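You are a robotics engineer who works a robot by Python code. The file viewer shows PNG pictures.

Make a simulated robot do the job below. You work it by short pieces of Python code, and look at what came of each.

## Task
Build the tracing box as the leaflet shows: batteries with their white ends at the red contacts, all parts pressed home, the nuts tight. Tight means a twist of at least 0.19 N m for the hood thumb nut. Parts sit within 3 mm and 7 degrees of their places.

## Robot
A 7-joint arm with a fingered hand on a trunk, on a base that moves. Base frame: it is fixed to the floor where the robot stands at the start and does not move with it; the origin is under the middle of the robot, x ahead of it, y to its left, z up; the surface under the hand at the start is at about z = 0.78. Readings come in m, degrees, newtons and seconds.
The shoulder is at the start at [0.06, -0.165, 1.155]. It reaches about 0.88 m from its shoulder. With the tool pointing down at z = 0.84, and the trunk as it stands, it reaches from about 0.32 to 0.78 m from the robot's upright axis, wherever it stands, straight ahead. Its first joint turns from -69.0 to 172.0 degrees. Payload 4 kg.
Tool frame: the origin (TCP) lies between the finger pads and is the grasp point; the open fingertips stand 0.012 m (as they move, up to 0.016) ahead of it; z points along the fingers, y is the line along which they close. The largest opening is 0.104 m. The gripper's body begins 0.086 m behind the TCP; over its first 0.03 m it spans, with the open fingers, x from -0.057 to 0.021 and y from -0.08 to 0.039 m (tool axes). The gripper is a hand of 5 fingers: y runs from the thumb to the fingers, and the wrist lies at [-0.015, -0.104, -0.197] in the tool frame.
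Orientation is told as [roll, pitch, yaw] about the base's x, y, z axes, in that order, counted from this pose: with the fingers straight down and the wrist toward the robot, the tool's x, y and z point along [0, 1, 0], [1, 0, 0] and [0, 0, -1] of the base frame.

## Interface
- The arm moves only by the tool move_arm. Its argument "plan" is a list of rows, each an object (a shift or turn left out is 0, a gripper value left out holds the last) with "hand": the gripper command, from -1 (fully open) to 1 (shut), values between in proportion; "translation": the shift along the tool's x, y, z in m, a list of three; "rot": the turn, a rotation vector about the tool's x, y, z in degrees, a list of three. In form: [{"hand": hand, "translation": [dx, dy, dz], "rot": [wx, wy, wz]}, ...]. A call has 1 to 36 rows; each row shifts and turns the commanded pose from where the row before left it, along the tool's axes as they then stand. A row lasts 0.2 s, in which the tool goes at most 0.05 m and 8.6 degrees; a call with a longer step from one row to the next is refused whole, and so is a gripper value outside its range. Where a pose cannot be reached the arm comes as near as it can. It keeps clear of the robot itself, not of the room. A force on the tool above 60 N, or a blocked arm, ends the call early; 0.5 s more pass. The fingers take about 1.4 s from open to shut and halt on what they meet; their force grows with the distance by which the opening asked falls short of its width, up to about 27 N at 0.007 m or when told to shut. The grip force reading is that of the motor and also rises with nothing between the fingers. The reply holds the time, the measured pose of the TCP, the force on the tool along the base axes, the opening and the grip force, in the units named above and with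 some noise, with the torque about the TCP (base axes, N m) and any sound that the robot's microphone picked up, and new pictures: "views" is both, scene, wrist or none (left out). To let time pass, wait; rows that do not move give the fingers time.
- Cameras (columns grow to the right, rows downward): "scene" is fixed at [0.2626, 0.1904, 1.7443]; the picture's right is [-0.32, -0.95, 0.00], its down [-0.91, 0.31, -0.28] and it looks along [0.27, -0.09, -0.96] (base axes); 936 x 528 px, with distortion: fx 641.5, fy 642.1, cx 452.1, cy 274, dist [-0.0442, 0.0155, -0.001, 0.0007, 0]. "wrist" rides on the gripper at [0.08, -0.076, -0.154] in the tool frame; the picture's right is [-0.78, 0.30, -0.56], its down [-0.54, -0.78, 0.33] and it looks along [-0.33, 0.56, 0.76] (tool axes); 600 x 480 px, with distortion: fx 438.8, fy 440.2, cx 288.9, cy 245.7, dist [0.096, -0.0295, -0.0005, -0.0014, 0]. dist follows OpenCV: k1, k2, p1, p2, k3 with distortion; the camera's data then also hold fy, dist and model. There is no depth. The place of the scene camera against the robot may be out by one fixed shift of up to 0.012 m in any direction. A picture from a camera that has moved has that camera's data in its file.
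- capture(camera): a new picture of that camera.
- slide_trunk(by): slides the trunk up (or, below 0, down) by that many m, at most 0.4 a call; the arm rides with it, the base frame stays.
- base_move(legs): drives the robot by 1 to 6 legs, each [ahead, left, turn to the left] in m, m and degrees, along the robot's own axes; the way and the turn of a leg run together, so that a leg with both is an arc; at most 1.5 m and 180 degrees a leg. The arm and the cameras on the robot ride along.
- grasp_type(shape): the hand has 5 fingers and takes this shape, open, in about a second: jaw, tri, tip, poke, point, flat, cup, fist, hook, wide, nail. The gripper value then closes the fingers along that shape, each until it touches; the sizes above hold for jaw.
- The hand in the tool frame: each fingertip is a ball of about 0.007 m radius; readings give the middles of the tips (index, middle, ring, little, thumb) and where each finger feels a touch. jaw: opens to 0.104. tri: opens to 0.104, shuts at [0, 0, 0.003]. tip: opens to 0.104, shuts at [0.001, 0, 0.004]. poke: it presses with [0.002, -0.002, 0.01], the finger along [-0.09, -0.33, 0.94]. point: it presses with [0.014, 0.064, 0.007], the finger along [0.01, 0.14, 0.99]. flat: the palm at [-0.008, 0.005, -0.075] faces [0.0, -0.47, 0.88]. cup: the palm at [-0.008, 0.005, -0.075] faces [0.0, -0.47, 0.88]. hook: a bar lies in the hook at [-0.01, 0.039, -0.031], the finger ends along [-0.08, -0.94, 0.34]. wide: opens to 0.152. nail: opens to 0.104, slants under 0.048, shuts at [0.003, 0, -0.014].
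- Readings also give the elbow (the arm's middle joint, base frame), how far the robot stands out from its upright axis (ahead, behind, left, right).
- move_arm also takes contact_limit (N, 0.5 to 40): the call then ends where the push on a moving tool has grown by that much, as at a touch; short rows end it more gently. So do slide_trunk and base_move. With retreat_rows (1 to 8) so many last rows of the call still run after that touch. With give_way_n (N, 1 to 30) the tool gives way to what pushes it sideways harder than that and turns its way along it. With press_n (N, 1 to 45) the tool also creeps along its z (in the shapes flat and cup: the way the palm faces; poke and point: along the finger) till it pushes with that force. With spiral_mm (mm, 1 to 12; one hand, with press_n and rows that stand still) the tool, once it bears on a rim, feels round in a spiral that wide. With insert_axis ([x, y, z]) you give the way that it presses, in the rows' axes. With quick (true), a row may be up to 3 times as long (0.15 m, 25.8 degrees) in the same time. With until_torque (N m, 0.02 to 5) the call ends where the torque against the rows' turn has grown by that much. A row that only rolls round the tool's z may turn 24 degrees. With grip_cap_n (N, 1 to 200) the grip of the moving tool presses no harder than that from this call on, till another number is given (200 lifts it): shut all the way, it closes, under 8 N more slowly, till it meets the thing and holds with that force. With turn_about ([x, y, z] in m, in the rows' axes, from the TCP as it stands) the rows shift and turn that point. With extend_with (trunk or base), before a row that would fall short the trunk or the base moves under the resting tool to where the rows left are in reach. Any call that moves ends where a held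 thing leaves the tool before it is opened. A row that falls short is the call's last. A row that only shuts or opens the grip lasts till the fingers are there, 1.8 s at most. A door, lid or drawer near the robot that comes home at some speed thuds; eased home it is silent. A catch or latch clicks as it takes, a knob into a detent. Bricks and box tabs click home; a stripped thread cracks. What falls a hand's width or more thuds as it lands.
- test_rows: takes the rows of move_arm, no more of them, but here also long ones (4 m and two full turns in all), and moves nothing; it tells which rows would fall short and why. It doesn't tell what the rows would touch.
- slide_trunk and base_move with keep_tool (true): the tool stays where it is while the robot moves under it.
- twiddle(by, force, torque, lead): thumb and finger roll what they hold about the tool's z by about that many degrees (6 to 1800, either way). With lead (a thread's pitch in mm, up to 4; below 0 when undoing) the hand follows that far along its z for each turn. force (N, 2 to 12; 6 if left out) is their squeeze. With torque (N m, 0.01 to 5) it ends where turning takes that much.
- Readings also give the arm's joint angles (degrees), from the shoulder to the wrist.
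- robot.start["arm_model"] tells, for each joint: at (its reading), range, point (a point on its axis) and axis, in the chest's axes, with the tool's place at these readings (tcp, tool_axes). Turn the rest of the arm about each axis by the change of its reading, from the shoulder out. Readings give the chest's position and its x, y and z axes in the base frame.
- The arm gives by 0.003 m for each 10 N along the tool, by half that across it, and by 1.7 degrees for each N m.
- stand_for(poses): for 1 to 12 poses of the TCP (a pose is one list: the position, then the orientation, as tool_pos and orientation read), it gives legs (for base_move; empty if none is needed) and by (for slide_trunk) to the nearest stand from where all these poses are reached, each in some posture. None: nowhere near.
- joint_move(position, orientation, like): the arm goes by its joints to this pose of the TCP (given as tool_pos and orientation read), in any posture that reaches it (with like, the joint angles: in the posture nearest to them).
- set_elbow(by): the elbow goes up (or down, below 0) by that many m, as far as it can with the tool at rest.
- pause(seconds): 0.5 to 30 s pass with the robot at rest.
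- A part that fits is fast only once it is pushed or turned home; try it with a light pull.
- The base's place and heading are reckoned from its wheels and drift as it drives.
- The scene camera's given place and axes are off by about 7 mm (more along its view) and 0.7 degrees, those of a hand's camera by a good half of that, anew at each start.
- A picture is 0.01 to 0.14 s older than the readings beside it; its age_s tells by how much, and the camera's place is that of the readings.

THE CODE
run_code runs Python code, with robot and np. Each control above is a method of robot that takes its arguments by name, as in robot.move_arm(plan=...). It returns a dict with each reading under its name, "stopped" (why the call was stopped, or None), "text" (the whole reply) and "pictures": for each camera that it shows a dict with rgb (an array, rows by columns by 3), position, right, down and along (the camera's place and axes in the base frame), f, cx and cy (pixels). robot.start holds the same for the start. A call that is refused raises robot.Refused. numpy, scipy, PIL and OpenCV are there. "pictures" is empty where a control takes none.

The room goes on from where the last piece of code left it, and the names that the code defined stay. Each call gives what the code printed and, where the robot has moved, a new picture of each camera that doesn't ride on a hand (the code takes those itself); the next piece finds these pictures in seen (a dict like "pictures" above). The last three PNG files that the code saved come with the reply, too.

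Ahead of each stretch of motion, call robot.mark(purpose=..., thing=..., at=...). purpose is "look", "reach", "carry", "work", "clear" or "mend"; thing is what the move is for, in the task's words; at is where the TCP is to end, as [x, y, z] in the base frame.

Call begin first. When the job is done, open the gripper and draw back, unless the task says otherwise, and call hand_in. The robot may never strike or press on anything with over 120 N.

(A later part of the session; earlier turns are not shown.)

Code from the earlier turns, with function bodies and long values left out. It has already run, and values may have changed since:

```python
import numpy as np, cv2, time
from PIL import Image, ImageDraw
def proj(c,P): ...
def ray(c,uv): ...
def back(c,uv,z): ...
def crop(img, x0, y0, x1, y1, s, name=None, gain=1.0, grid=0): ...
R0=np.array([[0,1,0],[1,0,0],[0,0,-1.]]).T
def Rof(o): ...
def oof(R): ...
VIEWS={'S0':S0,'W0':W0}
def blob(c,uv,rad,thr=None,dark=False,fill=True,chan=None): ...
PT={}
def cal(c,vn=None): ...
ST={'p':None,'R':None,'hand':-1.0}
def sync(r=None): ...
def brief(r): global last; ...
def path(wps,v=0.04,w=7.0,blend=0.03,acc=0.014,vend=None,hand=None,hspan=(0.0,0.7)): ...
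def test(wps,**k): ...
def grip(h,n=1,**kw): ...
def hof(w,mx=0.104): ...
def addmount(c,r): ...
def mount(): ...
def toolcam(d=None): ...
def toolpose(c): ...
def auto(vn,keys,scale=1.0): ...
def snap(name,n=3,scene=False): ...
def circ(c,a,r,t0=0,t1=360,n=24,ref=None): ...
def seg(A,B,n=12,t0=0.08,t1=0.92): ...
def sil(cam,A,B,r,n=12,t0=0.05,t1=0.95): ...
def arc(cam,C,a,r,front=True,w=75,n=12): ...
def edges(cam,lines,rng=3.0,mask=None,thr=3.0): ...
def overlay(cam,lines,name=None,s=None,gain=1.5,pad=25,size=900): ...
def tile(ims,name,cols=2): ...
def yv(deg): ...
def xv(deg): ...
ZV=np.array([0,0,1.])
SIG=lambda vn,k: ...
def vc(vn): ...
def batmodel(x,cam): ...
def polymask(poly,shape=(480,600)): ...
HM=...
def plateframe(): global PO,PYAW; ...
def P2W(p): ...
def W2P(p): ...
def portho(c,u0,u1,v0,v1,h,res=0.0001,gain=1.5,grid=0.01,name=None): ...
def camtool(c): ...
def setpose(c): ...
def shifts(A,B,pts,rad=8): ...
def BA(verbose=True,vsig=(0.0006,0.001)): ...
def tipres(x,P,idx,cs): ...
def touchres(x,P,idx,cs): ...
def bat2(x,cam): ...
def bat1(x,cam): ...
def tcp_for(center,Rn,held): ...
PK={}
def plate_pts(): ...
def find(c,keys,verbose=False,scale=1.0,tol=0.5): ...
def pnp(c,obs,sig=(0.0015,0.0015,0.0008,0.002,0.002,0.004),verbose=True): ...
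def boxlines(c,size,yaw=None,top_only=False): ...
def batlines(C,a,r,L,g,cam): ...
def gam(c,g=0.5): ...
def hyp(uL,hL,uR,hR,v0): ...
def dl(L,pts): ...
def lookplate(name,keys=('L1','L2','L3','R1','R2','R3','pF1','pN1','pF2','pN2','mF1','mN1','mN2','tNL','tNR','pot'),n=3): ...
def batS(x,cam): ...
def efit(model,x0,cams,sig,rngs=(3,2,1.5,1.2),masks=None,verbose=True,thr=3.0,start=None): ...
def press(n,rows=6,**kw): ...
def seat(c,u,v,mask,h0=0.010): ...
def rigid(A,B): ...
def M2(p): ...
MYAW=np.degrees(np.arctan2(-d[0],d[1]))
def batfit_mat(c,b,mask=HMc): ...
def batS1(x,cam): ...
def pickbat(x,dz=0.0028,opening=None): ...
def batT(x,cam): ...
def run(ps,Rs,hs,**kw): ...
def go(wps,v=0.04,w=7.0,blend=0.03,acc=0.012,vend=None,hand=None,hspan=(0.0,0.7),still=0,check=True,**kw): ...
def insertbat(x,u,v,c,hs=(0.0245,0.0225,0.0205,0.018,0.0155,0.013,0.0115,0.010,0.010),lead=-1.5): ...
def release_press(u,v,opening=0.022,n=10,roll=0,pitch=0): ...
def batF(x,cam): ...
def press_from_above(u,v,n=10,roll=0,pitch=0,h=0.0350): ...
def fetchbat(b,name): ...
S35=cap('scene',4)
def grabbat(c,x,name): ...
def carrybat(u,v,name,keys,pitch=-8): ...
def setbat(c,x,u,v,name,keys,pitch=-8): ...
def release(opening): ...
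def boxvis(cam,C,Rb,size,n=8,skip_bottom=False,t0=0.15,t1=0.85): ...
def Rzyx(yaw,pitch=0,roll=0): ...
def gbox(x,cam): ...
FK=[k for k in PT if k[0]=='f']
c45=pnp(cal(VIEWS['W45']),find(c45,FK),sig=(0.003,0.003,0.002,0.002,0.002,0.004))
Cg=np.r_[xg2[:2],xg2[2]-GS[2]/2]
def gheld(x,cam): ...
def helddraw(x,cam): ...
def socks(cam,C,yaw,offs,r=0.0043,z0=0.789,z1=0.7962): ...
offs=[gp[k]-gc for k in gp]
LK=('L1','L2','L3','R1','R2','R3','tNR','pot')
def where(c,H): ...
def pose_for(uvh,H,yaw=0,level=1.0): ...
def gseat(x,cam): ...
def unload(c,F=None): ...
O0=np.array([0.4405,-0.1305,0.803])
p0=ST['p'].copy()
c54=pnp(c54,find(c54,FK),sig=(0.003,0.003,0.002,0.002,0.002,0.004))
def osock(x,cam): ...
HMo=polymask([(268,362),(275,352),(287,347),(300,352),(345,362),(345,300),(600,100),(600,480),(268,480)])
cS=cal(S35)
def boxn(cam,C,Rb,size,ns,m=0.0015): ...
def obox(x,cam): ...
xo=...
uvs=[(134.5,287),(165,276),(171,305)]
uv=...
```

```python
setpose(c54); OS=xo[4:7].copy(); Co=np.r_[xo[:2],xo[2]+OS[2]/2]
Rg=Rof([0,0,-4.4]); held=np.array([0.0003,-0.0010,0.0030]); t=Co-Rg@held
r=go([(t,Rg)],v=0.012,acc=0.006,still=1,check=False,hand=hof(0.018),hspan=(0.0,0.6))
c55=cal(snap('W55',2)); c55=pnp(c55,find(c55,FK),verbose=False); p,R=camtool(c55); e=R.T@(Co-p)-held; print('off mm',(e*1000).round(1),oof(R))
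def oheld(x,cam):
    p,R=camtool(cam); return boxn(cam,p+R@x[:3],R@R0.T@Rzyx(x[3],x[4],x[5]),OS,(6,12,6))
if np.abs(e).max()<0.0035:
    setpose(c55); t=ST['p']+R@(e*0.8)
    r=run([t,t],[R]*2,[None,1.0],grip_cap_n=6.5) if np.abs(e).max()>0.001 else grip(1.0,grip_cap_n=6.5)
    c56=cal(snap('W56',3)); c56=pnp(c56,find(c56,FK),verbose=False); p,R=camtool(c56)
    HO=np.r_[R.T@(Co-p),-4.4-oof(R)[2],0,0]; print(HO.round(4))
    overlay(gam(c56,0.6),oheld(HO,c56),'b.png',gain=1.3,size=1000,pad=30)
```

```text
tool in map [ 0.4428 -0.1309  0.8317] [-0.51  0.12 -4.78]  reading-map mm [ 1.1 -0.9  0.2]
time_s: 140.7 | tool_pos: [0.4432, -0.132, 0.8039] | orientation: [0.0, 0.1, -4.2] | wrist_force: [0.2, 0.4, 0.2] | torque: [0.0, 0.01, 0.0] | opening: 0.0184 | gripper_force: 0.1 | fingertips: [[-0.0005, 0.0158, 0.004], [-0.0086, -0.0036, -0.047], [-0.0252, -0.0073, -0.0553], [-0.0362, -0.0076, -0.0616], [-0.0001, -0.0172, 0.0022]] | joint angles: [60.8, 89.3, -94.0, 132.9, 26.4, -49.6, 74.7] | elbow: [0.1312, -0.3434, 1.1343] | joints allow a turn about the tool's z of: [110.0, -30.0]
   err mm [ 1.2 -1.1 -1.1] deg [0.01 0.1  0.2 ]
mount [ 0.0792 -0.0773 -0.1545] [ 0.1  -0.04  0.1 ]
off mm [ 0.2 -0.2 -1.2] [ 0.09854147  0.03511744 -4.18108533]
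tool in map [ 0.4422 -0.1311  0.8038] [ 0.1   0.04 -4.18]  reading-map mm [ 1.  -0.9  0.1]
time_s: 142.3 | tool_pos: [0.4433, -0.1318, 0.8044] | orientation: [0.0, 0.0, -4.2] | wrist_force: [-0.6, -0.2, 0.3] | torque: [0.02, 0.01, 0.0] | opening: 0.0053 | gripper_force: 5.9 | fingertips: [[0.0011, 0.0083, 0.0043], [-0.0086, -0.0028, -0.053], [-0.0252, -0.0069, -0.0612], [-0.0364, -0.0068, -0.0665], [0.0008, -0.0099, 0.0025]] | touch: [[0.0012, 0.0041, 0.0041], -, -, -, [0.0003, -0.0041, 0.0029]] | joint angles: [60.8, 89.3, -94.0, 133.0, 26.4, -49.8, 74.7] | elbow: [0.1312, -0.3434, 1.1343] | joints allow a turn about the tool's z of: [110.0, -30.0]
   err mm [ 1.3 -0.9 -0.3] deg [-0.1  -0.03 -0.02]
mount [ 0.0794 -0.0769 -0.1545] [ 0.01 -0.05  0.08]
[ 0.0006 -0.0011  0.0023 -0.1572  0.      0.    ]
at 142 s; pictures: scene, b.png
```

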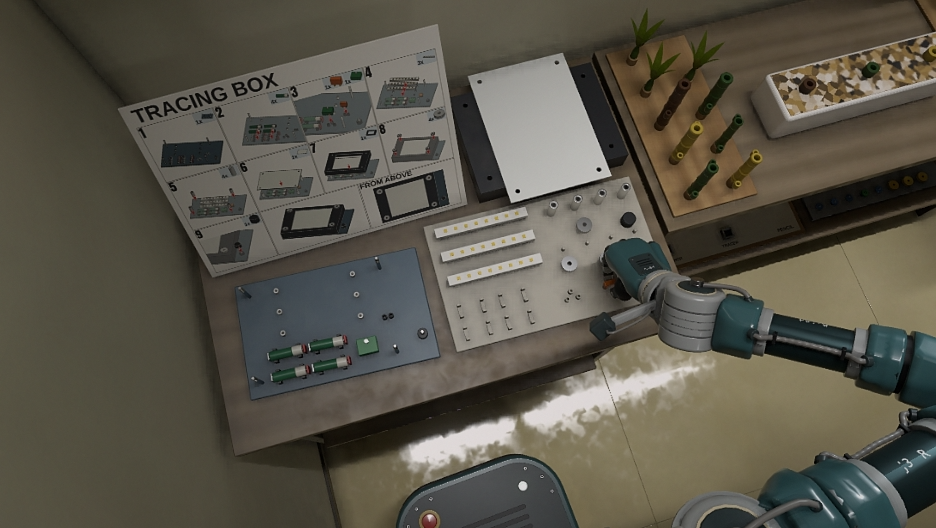

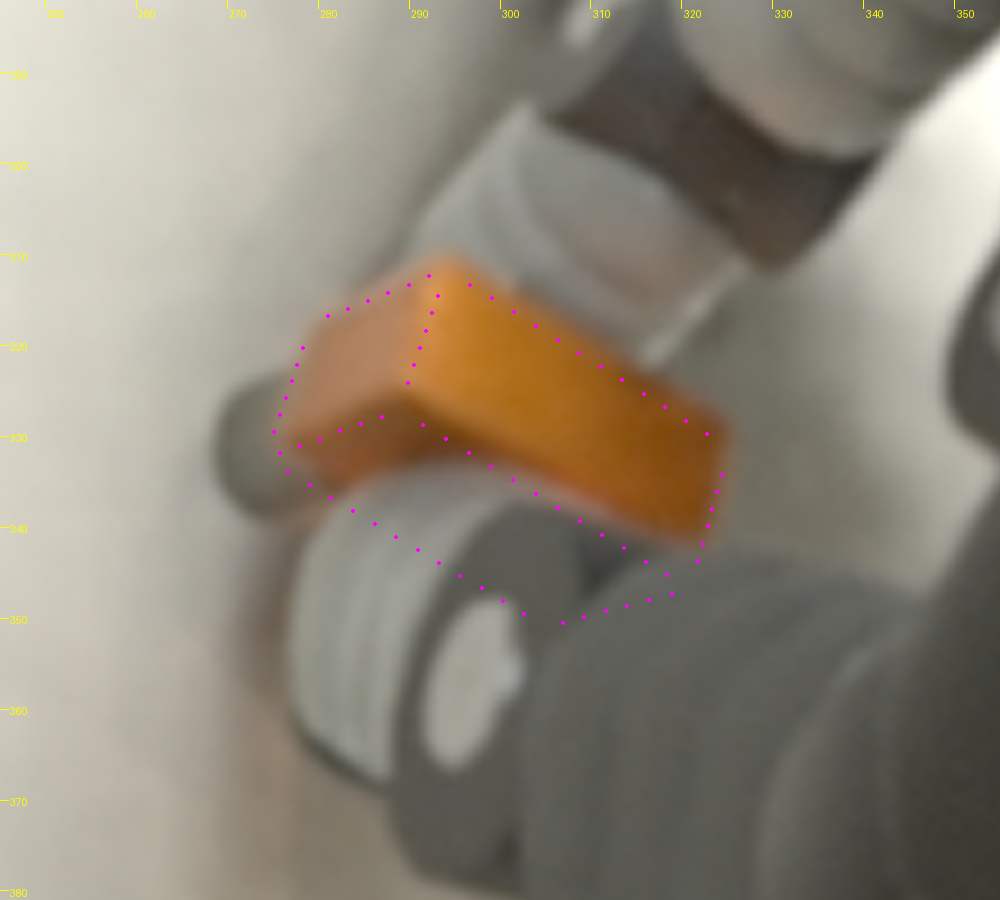

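```python
tc=toolcam()
def onplane(uv,x):
    d=ray(tc,uv)[0]; return tc['position']+d*(x-tc['position'][0])/d[0]
for nm,uv,x in [('IP pin',(297,356),0.008),('prox lower edge',(315,392),0.0),('MCP lower edge',(365,425),0.0),('thenar',(430,410),0.0),('index DIP pin',(308,275),0.007),('index PIP',(349,243),0.008)]: print(nm,(onplane(uv,x)*1000).round(0))
setpose(c56)
oc=(PK['O1'][:2]+PK['O2'][:2])/2; print(oc, np.degrees(np.arctan2(*(PK['O1'][:2]-PK['O2'][:2]))))
t,Rn=pose_for([oc[0],oc[1],0.0265],HO); tf=t-[0,0,0.0125]
robot.mark(purpose='carry',thing='orange module',at=[float(v) for v in tf])
p0=ST['p'].copy()
r=go([(p0+[0,0,0.032],None),([0.490,-0.02,0.852],None),([t[0],0.15,0.856],Rn),([t[0],t[1],0.850],Rn),(t,Rn)],blend=0.022,acc=0.009,still=1)
c57=lookplate('W57',LK,4)
HMo2=polymask([(276,345),(284,334),(295,331),(322,342),(345,345),(345,300),(600,100),(600,480),(276,480)])
HO2=efit(oheld,HO,[gam(c57,0.6)],[.001,.001,.0003,3,4,4],masks=[HMo2],rngs=(4,3,2,1.5),thr=1.0); where(c57,HO2)
Image.fromarray(np.clip(gam(c57,0.7)['rgb'],0,255).astype(np.uint8)).resize((1200,960),Image.LANCZOS).save('a.png')
oo=[PK[k][:2]-oc for k in('O1','O2')]
overlay(gam(c57,0.5),oheld(HO2,c57)+socks(c57,P2W([oc[0],oc[1],0]),PYAW,oo,r=0.004,z1=0.7967),'b.png',gain=1.4,size=1000,pad=20)
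```

```text
IP pin [  8. -19. -15.]
prox lower edge [  0. -31. -22.]
MCP lower edge [  0. -44. -53.]
thenar [  0. -40. -77.]
index DIP pin [ 7. 26. -0.]
index PIP [  8.  32. -29.]
tool in map [ 0.4421 -0.1312  0.8043] [ 0.07  0.02 -4.24]  reading-map mm [ 1.2 -0.6  0.1]
[-0.01220373 -0.10003188] 0.6717715184594468
time_s: 145.5 | tool_pos: [0.5091, 0.2068, 0.8201] | orientation: [0.0, -0.2, -5.9] | wrist_force: [-0.1, -0.4, 0.4] | torque: [0.03, 0.0, 0.01] | opening: 0.0053 | gripper_force: 6.3 | fingertips: [[0.0011, 0.0083, 0.0043], [-0.0085, -0.0019, -0.0579], [-0.0246, -0.005, -0.0643], [-0.0372, -0.0059, -0.0712], [0.0008, -0.0099, 0.0025]] | touch: [[0.0016, 0.0038, 0.0037], -, -, -, [-0.0003, -0.004, 0.0036]] | joint angles: [68.6, 23.0, -92.8, 116.9, 30.6, -95.7, 99.0] | elbow: [0.4093, -0.1168, 1.0289] | joints allow a turn about the tool's z of: [80.0, -250.0]
   err mm [-0.5 -0.2  2.2] deg [-0.02 -0.2   0.27]
mount [ 0.0789 -0.0754 -0.1561] [ 0.02 -0.    0.03]
pnp shift mm [-0.5  0.4  0.1] deg [-0.03  0.07  0.17] {'L1': 0.2, 'R1': 0.2, 'R2': 0.2, 'R3': 0.3, 'tNR': 12.8, 'pot': 0.3}
tool in plate mm [ -11.4 -101.6   33. ] [-0.02 -0.16 -5.75]
efit n [51] med px 0.25 [ 8.0000e-04 -4.0000e-04  2.2000e-03  6.1610e-01  3.7386e+00  1.9510e+00]
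part in plate mm [ -11.79 -100.85   30.72] rpy [1.93 3.58 1.2 ]
at 146 s; pictures: scene, a.png, b.png
```

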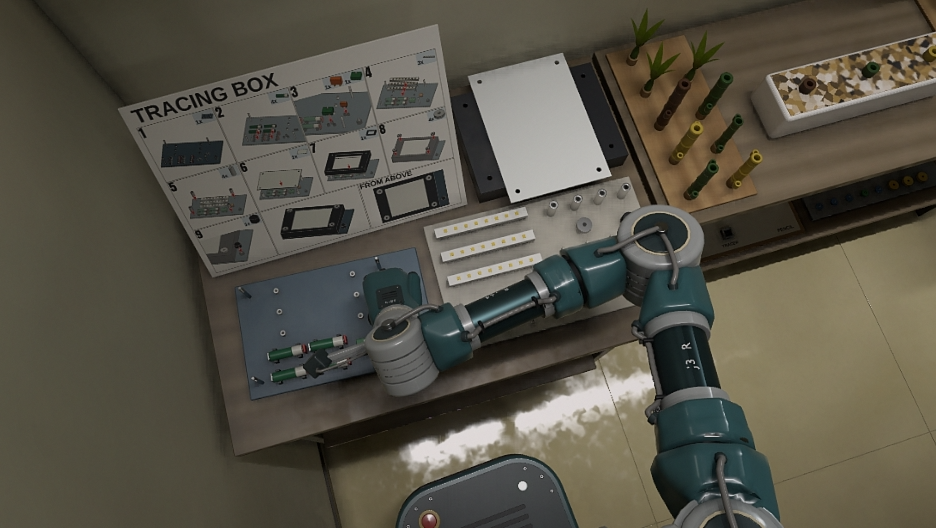

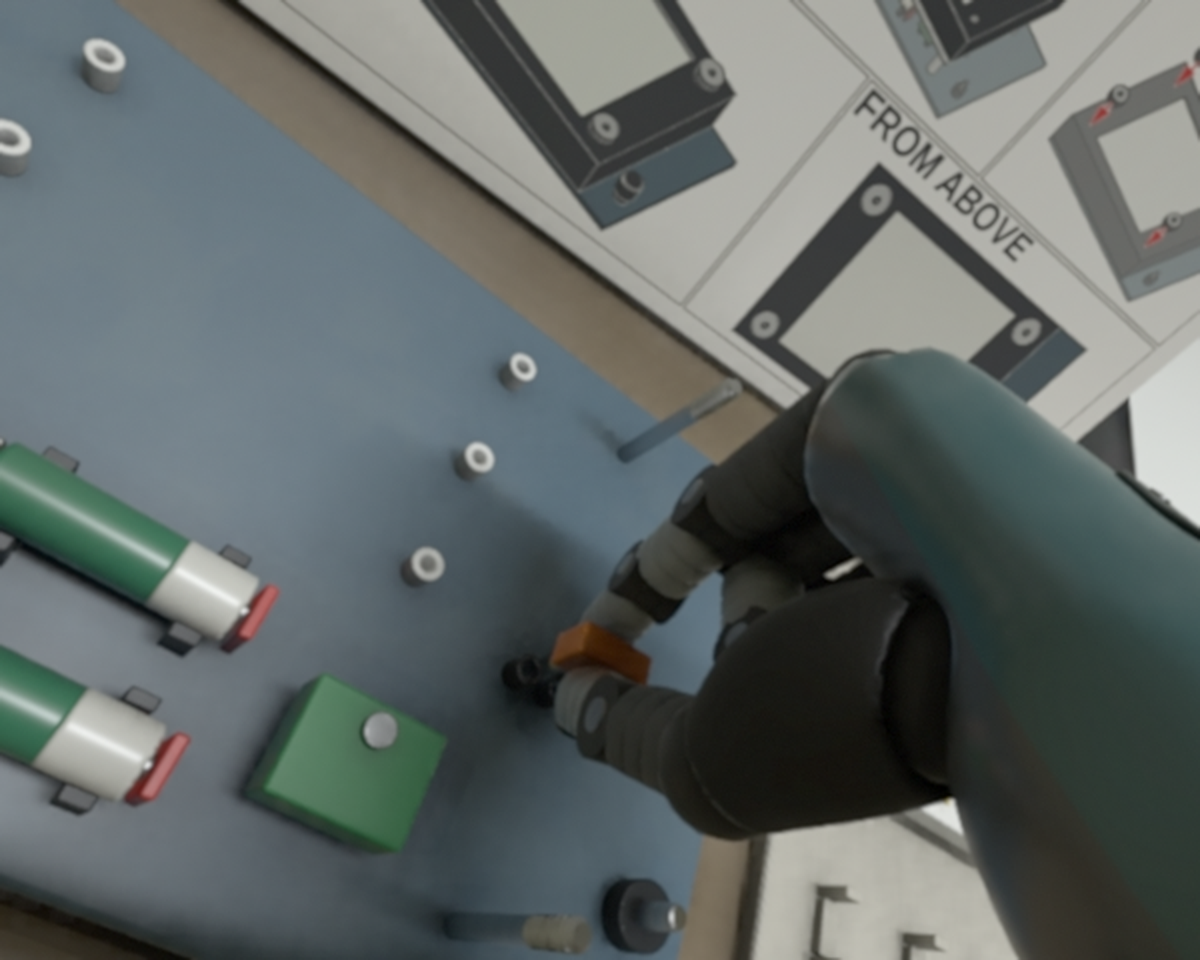

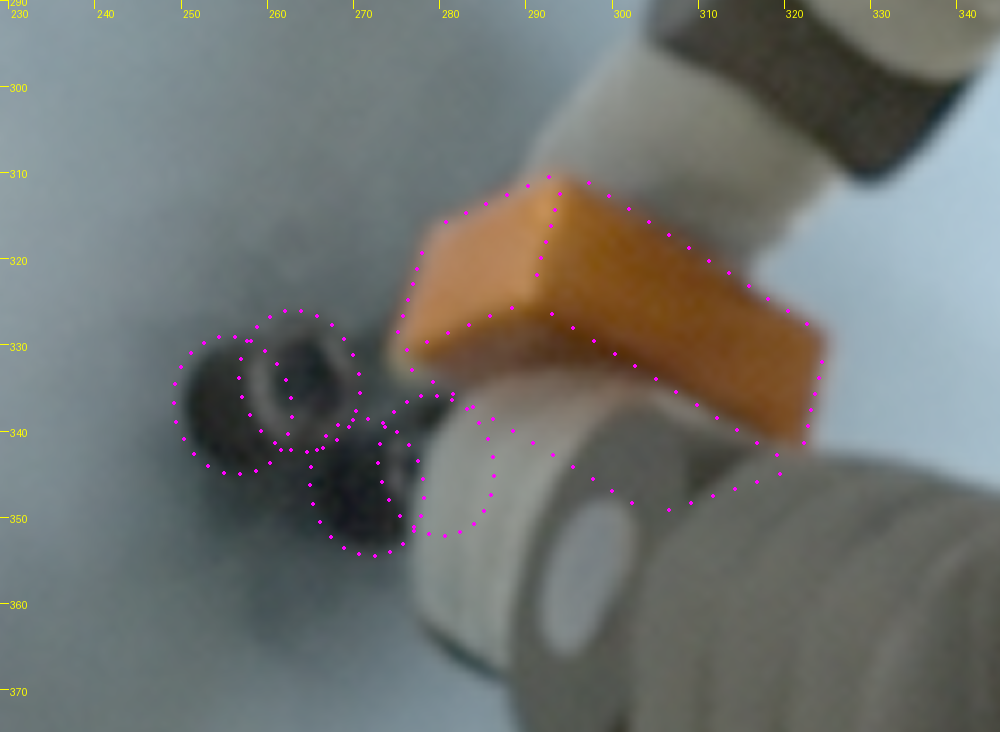

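```python
LK=('L1','L2','L3','R1','R2','R3','pot')
c57=pnp(cal(VIEWS['W57']),find(c57,LK))
p,R=camtool(c57); Rb=R@R0.T@Rzyx(*HO2[3:6])
for L in(0.004,0.006,0.008): print(L,proj(c57,p+R@HO2[:3]+Rb@[0,0.005,-OS[2]/2-L]).round(1))
setpose(c57)
t,Rn=pose_for([oc[0],oc[1],0.0228],HO2,level=1.0)
r=go([(t,Rn)],v=0.006,w=2.5,acc=0.004,still=1,check=False)
c58=lookplate('W58',LK,3); HO2=efit(oheld,HO2,[gam(c58,0.6)],[.001,.001,.0001,2,2,2],masks=[HMo2],rngs=(2,1.5),thr=1.0); where(c58,HO2); print(oc*1000)
overlay(gam(c58,0.5),oheld(HO2,c58)+socks(c58,P2W([oc[0],oc[1],0]),PYAW,oo,r=0.004,z1=0.7967),'b.png',gain=1.4,size=1000,pad=20)
```

```text
pnp shift mm [-0.5  0.4  0.1] deg [-0.05  0.06  0.15] {'L1': 0.1, 'R1': 0.2, 'R2': 0.2, 'R3': 0.2, 'pot': 0.4}
0.004 [278.6 330.2]
0.006 [276.2 331.2]
0.008 [273.8 332.1]
tool in map [0.5092 0.206  0.822 ] [-0.03 -0.17 -5.76]  reading-map mm [-0.1  0.8 -1.9]
time_s: 146.5 | tool_pos: [0.5088, 0.2071, 0.8131] | orientation: [-1.8, -3.6, -7.1] | wrist_force: [-1.0, -0.3, 0.3] | torque: [-0.01, 0.0, 0.0] | opening: 0.0053 | gripper_force: 6.8 | fingertips: [[0.0011, 0.0083, 0.0043], [-0.0085, -0.0019, -0.0579], [-0.0246, -0.005, -0.0643], [-0.0372, -0.0059, -0.0712], [0.0008, -0.0099, 0.0025]] | touch: [[0.0018, 0.0038, 0.0029], -, -, -, [-0.0004, -0.0038, 0.0034]] | joint angles: [68.5, 20.9, -96.1, 116.1, 26.6, -98.3, 101.9] | elbow: [0.4143, -0.1025, 1.0325] | joints allow a turn about the tool's z of: [70.0, -80.0]
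   err mm [ 0.1  0.2 -1. ] deg [ 0.13  0.14 -0.27]
mount [ 0.0795 -0.0753 -0.1526] [0.08 0.08 0.  ]
pnp shift mm [0.2 1.  1.1] deg [-0.    0.04  0.05] {'L1': 0.1, 'R1': 0.1, 'R2': 0.1, 'R3': 0.1, 'pot': 0.2}
tool in plate mm [ -10.8 -100.3   23.7] [-1.84 -3.66 -7.03]
efit n [51] med px 0.18 [ 8.0000e-04 -3.0000e-04  2.2000e-03  9.6970e-01  3.4977e+00  2.6827e+00]
part in plate mm [-10.96 -99.56  21.48] rpy [ 0.78 -0.14  0.15]
[ -12.20372803 -100.03188116]
at 146 s; pictures: scene, b.png
```

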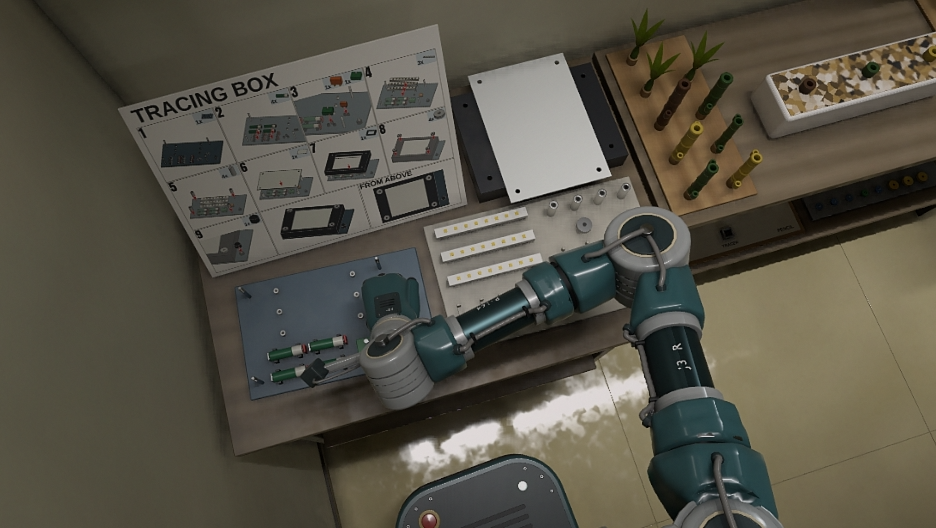

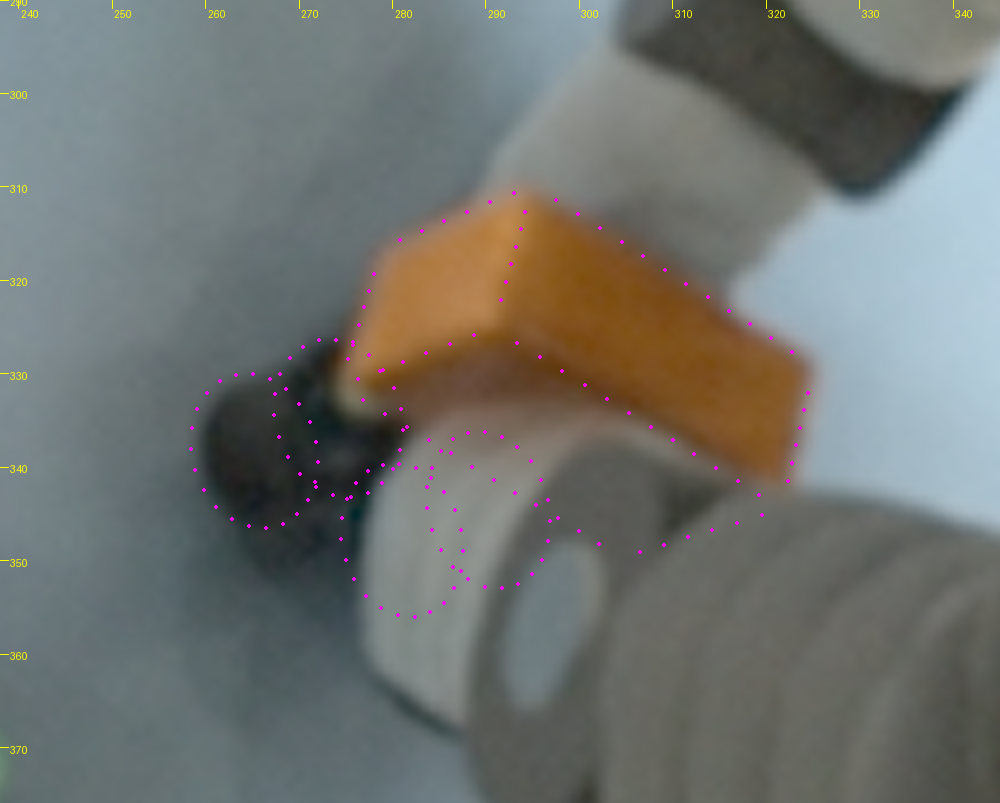

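```python
setpose(c58); R=ST['R']
hs_=[0.0212,0.0205,0.019,0.0175,0.016,0.015]
ps=[tcp_for(P2W([oc[0]-0.0001,oc[1]-0.0001,h]),R,HO2[:3]) for h in hs_]
r=run(ps,[R]*len(ps),[None]*len(ps),contact_limit=4)
c59=lookplate('W59',LK,3)
def oseat(x,cam): return boxn(cam,P2W(x[:3]),Rzyx(PYAW+x[3],x[4],x[5]),OS,(6,12,6))
H3=efit(oheld,HO2,[gam(c59,0.6)],[.001,.001,.0003,3,3,3],masks=[HMo2],rngs=(3,2,1.5),thr=1.0); where(c59,H3)
overlay(gam(c59,0.5),oheld(H3,c59)+socks(c59,P2W([oc[0],oc[1],0]),PYAW,oo,r=0.004,z1=0.7967),'b.png',gain=1.4,size=1000,pad=20)
```

```text
tool in map [0.51   0.2073 0.8128] [-1.84 -3.66 -7.03]  reading-map mm [-1.2 -0.2  0.3]
time_s: 148.3 | tool_pos: [0.5084, 0.2066, 0.8092] | orientation: [-1.9, -3.7, -7.2] | wrist_force: [0.7, 0.2, 1.7] | torque: [-0.05, 0.0, 0.04] | opening: 0.0052 | gripper_force: 6.1 | fingertips: [[0.0011, 0.0083, 0.0043], [-0.0085, -0.0019, -0.0579], [-0.0246, -0.005, -0.0643], [-0.0372, -0.0059, -0.0712], [0.0008, -0.0099, 0.0025]] | touch: [[0.0006, 0.0041, 0.0038], -, -, -, [0.0003, -0.0043, 0.0036]] | joint angles: [68.0, 21.1, -96.2, 116.2, 26.1, -98.3, 101.9] | elbow: [0.4093, -0.1052, 1.0264] | joints allow a turn about the tool's z of: [70.0, -80.0] | stopped in row 6: the force on the tool changed by as much as was asked; the commanded pose now lies on the row's line, as far along as the tool got
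   err mm [-0.2 -0.3  2.9] deg [-0.06 -0.03 -0.18]
mount [ 0.0787 -0.0774 -0.1551] [ 0.09 -0.13  0.04]
pnp shift mm [1.3 0.2 0.1] deg [-0.03  0.04  0.11] {'R1': 0.1, 'R2': 0.1, 'R3': 0.1, 'pot': 0.1}
tool in plate mm [ -12.3 -101.5   20.9] [-1.78 -3.68 -7.03]
efit n [52] med px 0.25 [ 7.0000e-04 -1.0000e-04  2.2000e-03  1.0335e+00  3.5537e+00  4.7676e+00]
part in plate mm [ -12.28 -100.91   18.66] rpy [ 2.92 -0.09  0.22]
at 148 s; pictures: scene, b.png
```

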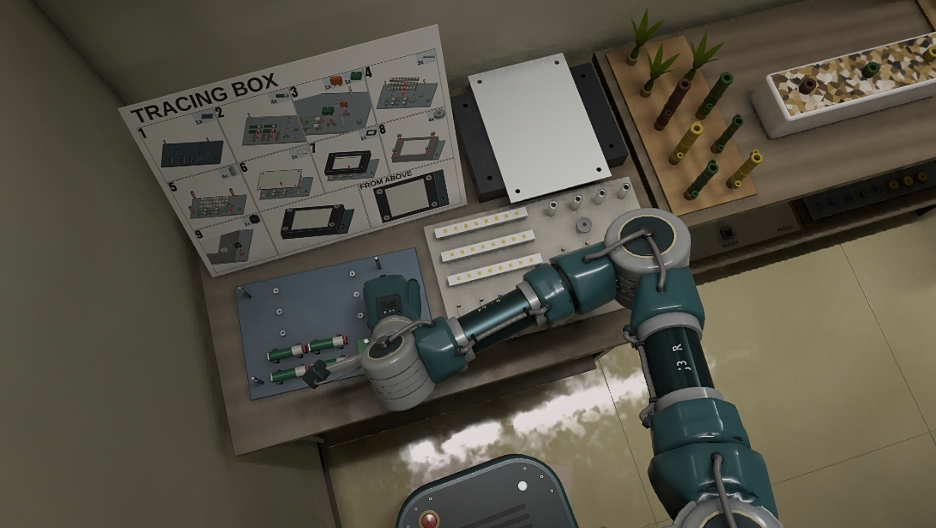

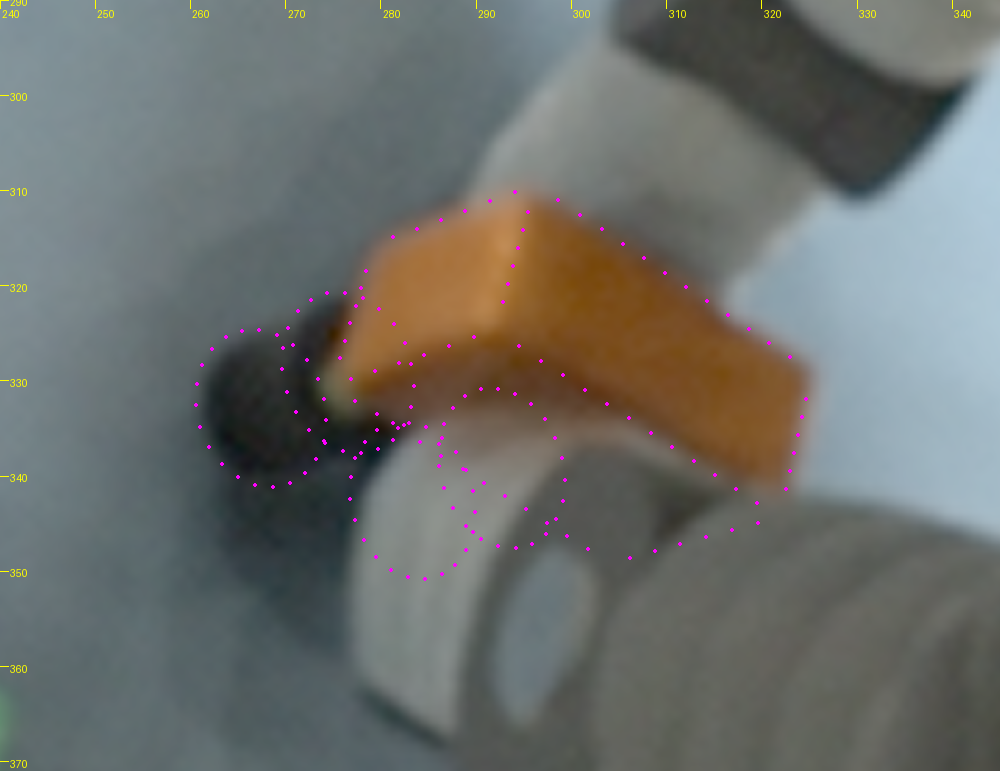

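```python
robot.mark(purpose='work',thing='orange module',at=[0.5086,0.2068,0.804])
r=press(14,rows=8,grip_cap_n=12)
c60=lookplate('W60',LK,3)
xs=efit(oseat,[oc[0],oc[1],0.015,0,0,0],[gam(c60,0.6)],[.0002,.0002,.003,1,3,3],masks=[HMo2],rngs=(5,4,3,2,1.5),thr=1.0)
overlay(gam(c60,0.5),oseat(xs,c60)+socks(c60,P2W([oc[0],oc[1],0]),PYAW,oo,r=0.004,z1=0.7967),'b.png',gain=1.4,size=1000,pad=20)
```

```text
time_s: 150.1 | tool_pos: [0.5078, 0.206, 0.8011] | orientation: [-1.6, -3.8, -7.2] | wrist_force: [-2.5, 1.0, 12.2] | mean force: [-1.39, -0.4, 8.66] | torque: [0.03, 0.0, -0.01] | opening: 0.0043 | gripper_force: 11.8 | fingertips: [[0.0024, 0.0095, 0.0037], [-0.0085, -0.0019, -0.0579], [-0.0252, -0.0041, -0.0651], [-0.0372, -0.0059, -0.0712], [-0.0001, -0.0089, 0.0031]] | touch: [[0.0024, 0.0047, 0.004], -, -, -, [0.0, -0.0041, 0.0031]] | joint angles: [67.1, 21.0, -96.7, 115.3, 24.8, -97.4, 102.0] | elbow: [0.4075, -0.104, 1.0241] | joints allow a turn about the tool's z of: [70.0, -80.0] | heard: snap
   err mm [-0.6 -0.6 -8.1] deg [ 0.28 -0.14  0.02]
mount [ 0.08   -0.0757 -0.154 ] [0.08 0.14 0.05]
pnp shift mm [0.7 0.7 0.9] deg [ 0.01 -0.03  0.09] {'R1': 0.1, 'R2': 0.2, 'R3': 0.2}
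tool in plate mm [ -11.6 -101.3   13. ] [-1.64 -3.98 -7.15]
efit n [54] med px 0.31 [-0.0121 -0.1     0.0138  0.1847  1.7599  3.9543]
at 150 s; pictures: scene, b.png
```

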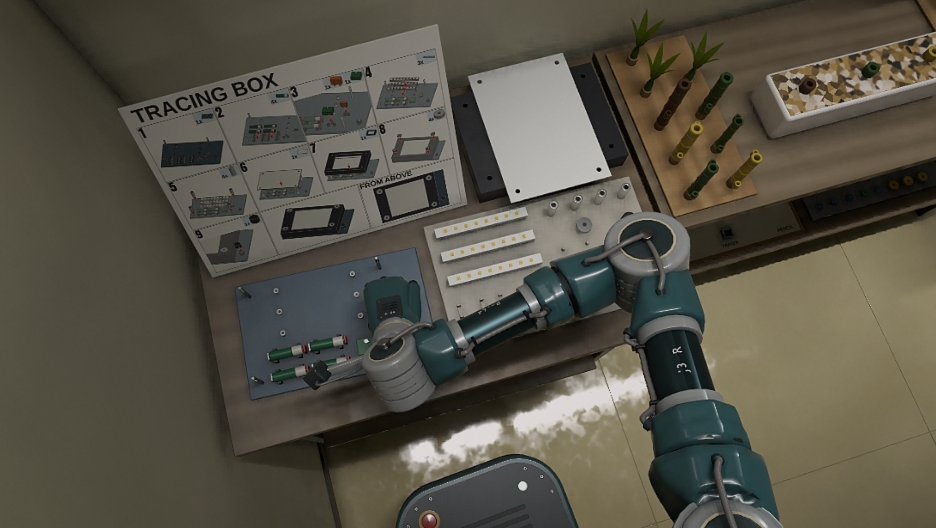

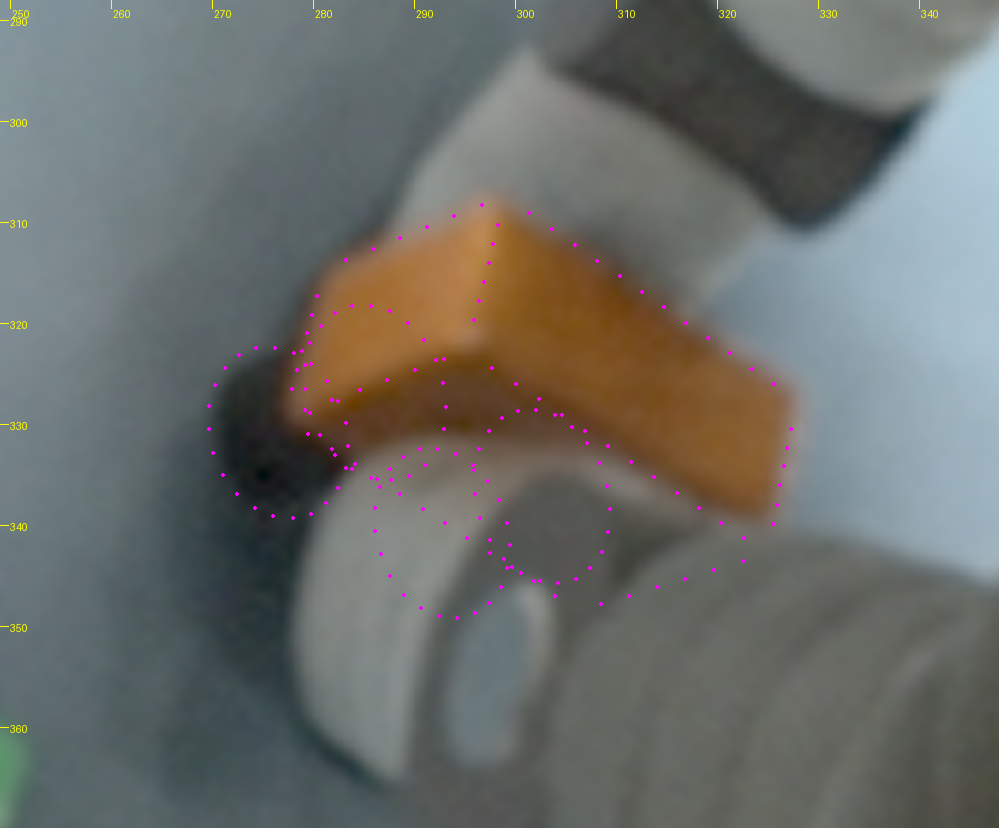

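```python
robot.mark(purpose='clear',thing='orange module',at=[0.5085,0.207,0.85])
unload(c60); p,R=camtool(c60); t=p+[0,0,0.002]
r=run([t,t],[R]*2,[None,hof(0.025)])
def stripc(s): 
    P=np.array([PT['f%s%d'%(s,i)] for i in range(8)]); d=P[0]-P[7]; return P.mean(0),np.degrees(np.arctan2(-d[0],d[1])),np.linalg.norm(d)/7
for s in 'abc': print(stripc(s))
if r['opening']>0.018:
    sync(); Ca,ya,_=stripc('a')
    robot.mark(purpose='reach',thing='LED strip',at=[float(Ca[0]),float(Ca[1]),0.806])
    p0=ST['p'].copy()
    r=go([([p0[0]+0.001,p0[1],0.852],None),([Ca[0]-0.012,Ca[1]+0.02,0.852],[0,0,ya]),([Ca[0],Ca[1],0.828],[0,0,ya])],blend=0.028,still=1)
    c61=cal(snap('W61',4)); c61=pnp(c61,find(c61,FK),sig=(0.003,0.003,0.002,0.002,0.002,0.004)); print(camtool(c61)[0])
    Image.fromarray(np.clip(gam(c61,0.8)['rgb'],0,255).astype(np.uint8)).resize((1200,960),Image.LANCZOS).save('a.png')
```

```text
tool in map [0.509  0.2063 0.8021] [-1.64 -3.98 -7.15]  reading-map mm [-1.2 -0.3 -1. ]
time_s: 152.0 | tool_pos: [0.5106, 0.2054, 0.8043] | orientation: [-1.8, -3.6, -7.2] | wrist_force: [-0.4, 0.5, 0.5] | torque: [0.0, -0.01, 0.02] | opening: 0.0243 | gripper_force: 0.0 | fingertips: [[-0.0001, 0.0187, 0.0046], [-0.0079, -0.004, -0.049], [-0.0254, -0.0076, -0.0561], [-0.036, -0.0079, -0.0617], [-0.0004, -0.0209, 0.0034]] | joint angles: [67.4, 21.1, -96.2, 115.4, 25.4, -97.6, 101.6] | elbow: [0.4109, -0.105, 1.0236] | joints allow a turn about the tool's z of: [70.0, -80.0]
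   err mm [ 1.6 -0.9  0.2] deg [-0.11  0.4  -0.06]
(array([0.60085538, 0.02226195, 0.80682755]), np.float64(-4.872526644896473), np.float64(0.016600426753316393))
(array([0.56089537, 0.02551901, 0.80682755]), np.float64(-4.760721428923339), np.float64(0.01658056897242783))
(array([0.52107104, 0.02881976, 0.80682755]), np.float64(-4.721991525915125), np.float64(0.01658910049075915))
time_s: 154.3 | tool_pos: [0.6009, 0.0223, 0.8276] | orientation: [0.0, 0.0, -4.8] | wrist_force: [0.5, -0.4, 0.6] | torque: [0.0, 0.01, 0.0] | opening: 0.0243 | gripper_force: 0.0 | fingertips: [[-0.0001, 0.0187, 0.0046], [-0.009, -0.0032, -0.0471], [-0.0254, -0.0076, -0.0561], [-0.036, -0.0079, -0.0617], [-0.0004, -0.0209, 0.0034]] | joint angles: [72.3, 50.8, -90.1, 112.2, 37.6, -69.9, 76.9] | elbow: [0.3305, -0.2529, 1.0769] | joints allow a turn about the tool's z of: [110.0, -220.0]
   err mm [ 0.   0.  -0.4] deg [0.   0.   0.07]
mount [ 0.0796 -0.0764 -0.1541] [ 0.12  0.16 -0.02]
pnp shift mm [-0.7  0.7  0.6] deg [ 0.05 -0.02 -0.04] {'fa0': 0.2, 'fa1': 0.3, 'fa2': 0.1, 'fa3': 0.2, 'fa4': 0.2, 'fa5': 0.1, 'fb0': 0.2, 'fb1': 0.2, 'fb2': 0.1, 'fb3': 0.1, 'fb4': 0.1, 'fb5': 0.2, 'fb6': 0.1, 'fb7': 0.0}
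[0.600156   0.02233125 0.82841499]
at 154 s; pictures: scene, a.png
```

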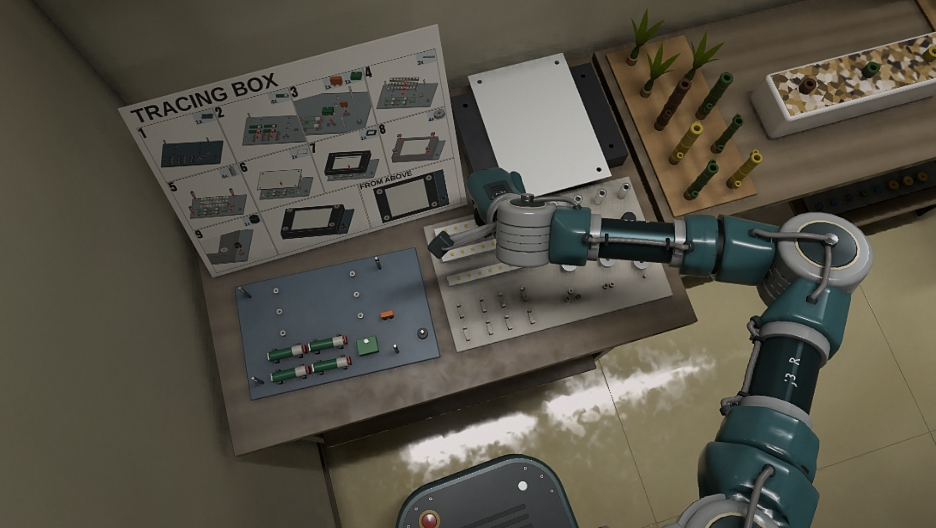

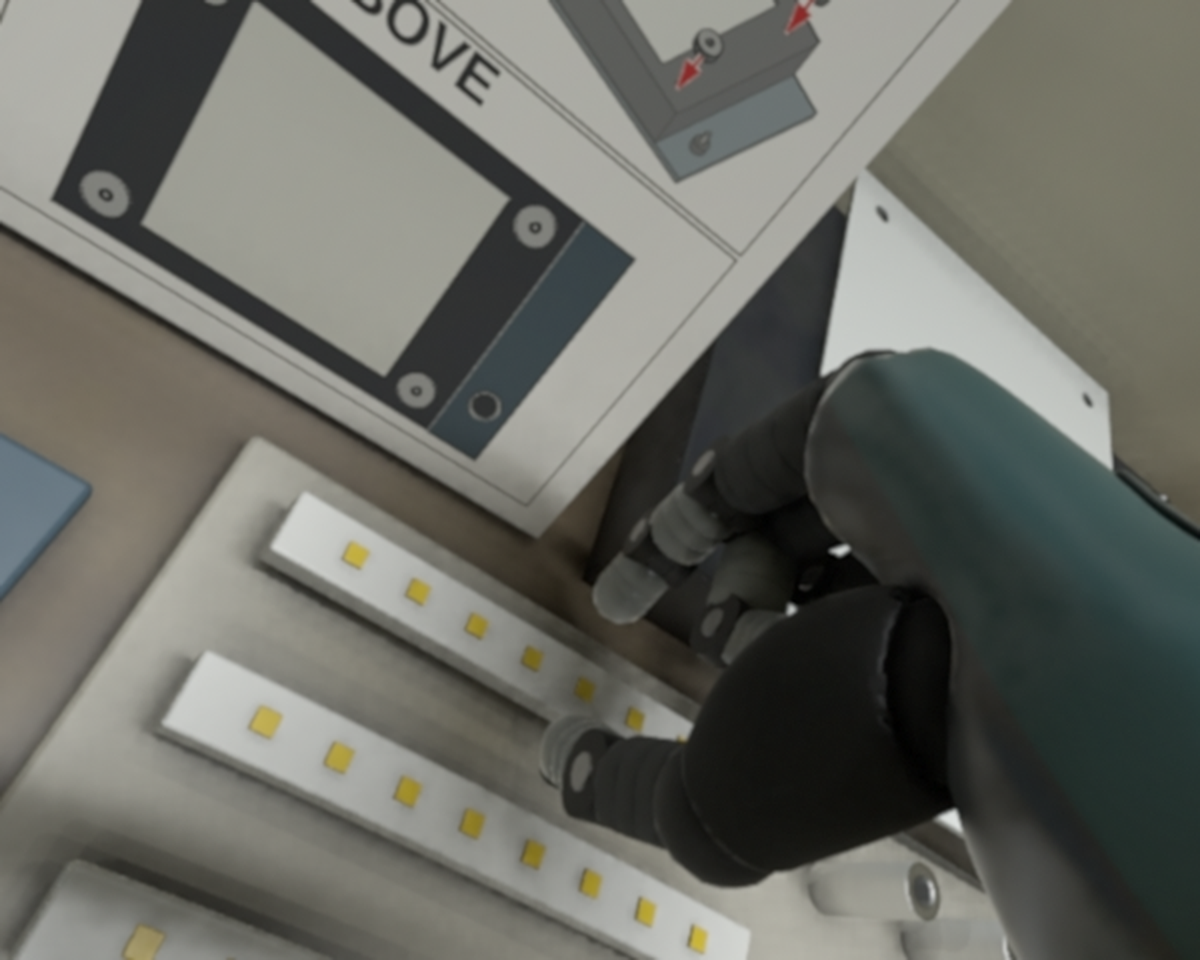

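```python
def sbox_for(s):
    C,y,_=stripc(s)
    return lambda x,cam: boxn(cam,np.r_[C[:2],x[2]-x[5]/2]+xv(y)*x[0]+yv(y)*x[1],Rzyx(y),x[3:6],(6,40,4))
HM61=polymask([(268,362),(275,352),(300,352),(292,300),(330,230),(420,170),(600,170),(600,480),(480,480),(470,410),(370,450),(268,400)])
for s in 'bc':
    xx=efit(sbox_for(s),[0,0,0.806,0.015,0.150,0.009],[gam(c45,0.8),gam(c54,0.8),gam(c61,0.8),cS],[.001,.002,.001,.001,.003,.003],masks=[HM,HM,HM61,None],rngs=(4,3,2,1.5),thr=1.5)
overlay(gam(c45,0.8),sbox_for('c')(xx,c45),'a.png',gain=1.0,size=1400,pad=10)
overlay(gam(c61,0.8),sbox_for('b')(xx,c61)+sbox_for('a')(xx,c61),'b.png',gain=1.1,size=1400,pad=10)
```

```text
efit n [105, 79, 124, 107] med px 0.13 [ 0.000e+00 -3.000e-04  8.054e-01  1.570e-02  1.490e-01  8.200e-03]
efit n [122, 85, 27, 81] med px 0.12 [ 1.000e-04 -2.000e-04  8.052e-01  1.590e-02  1.492e-01  8.200e-03]
at 154 s; pictures: a.png, b.png
```

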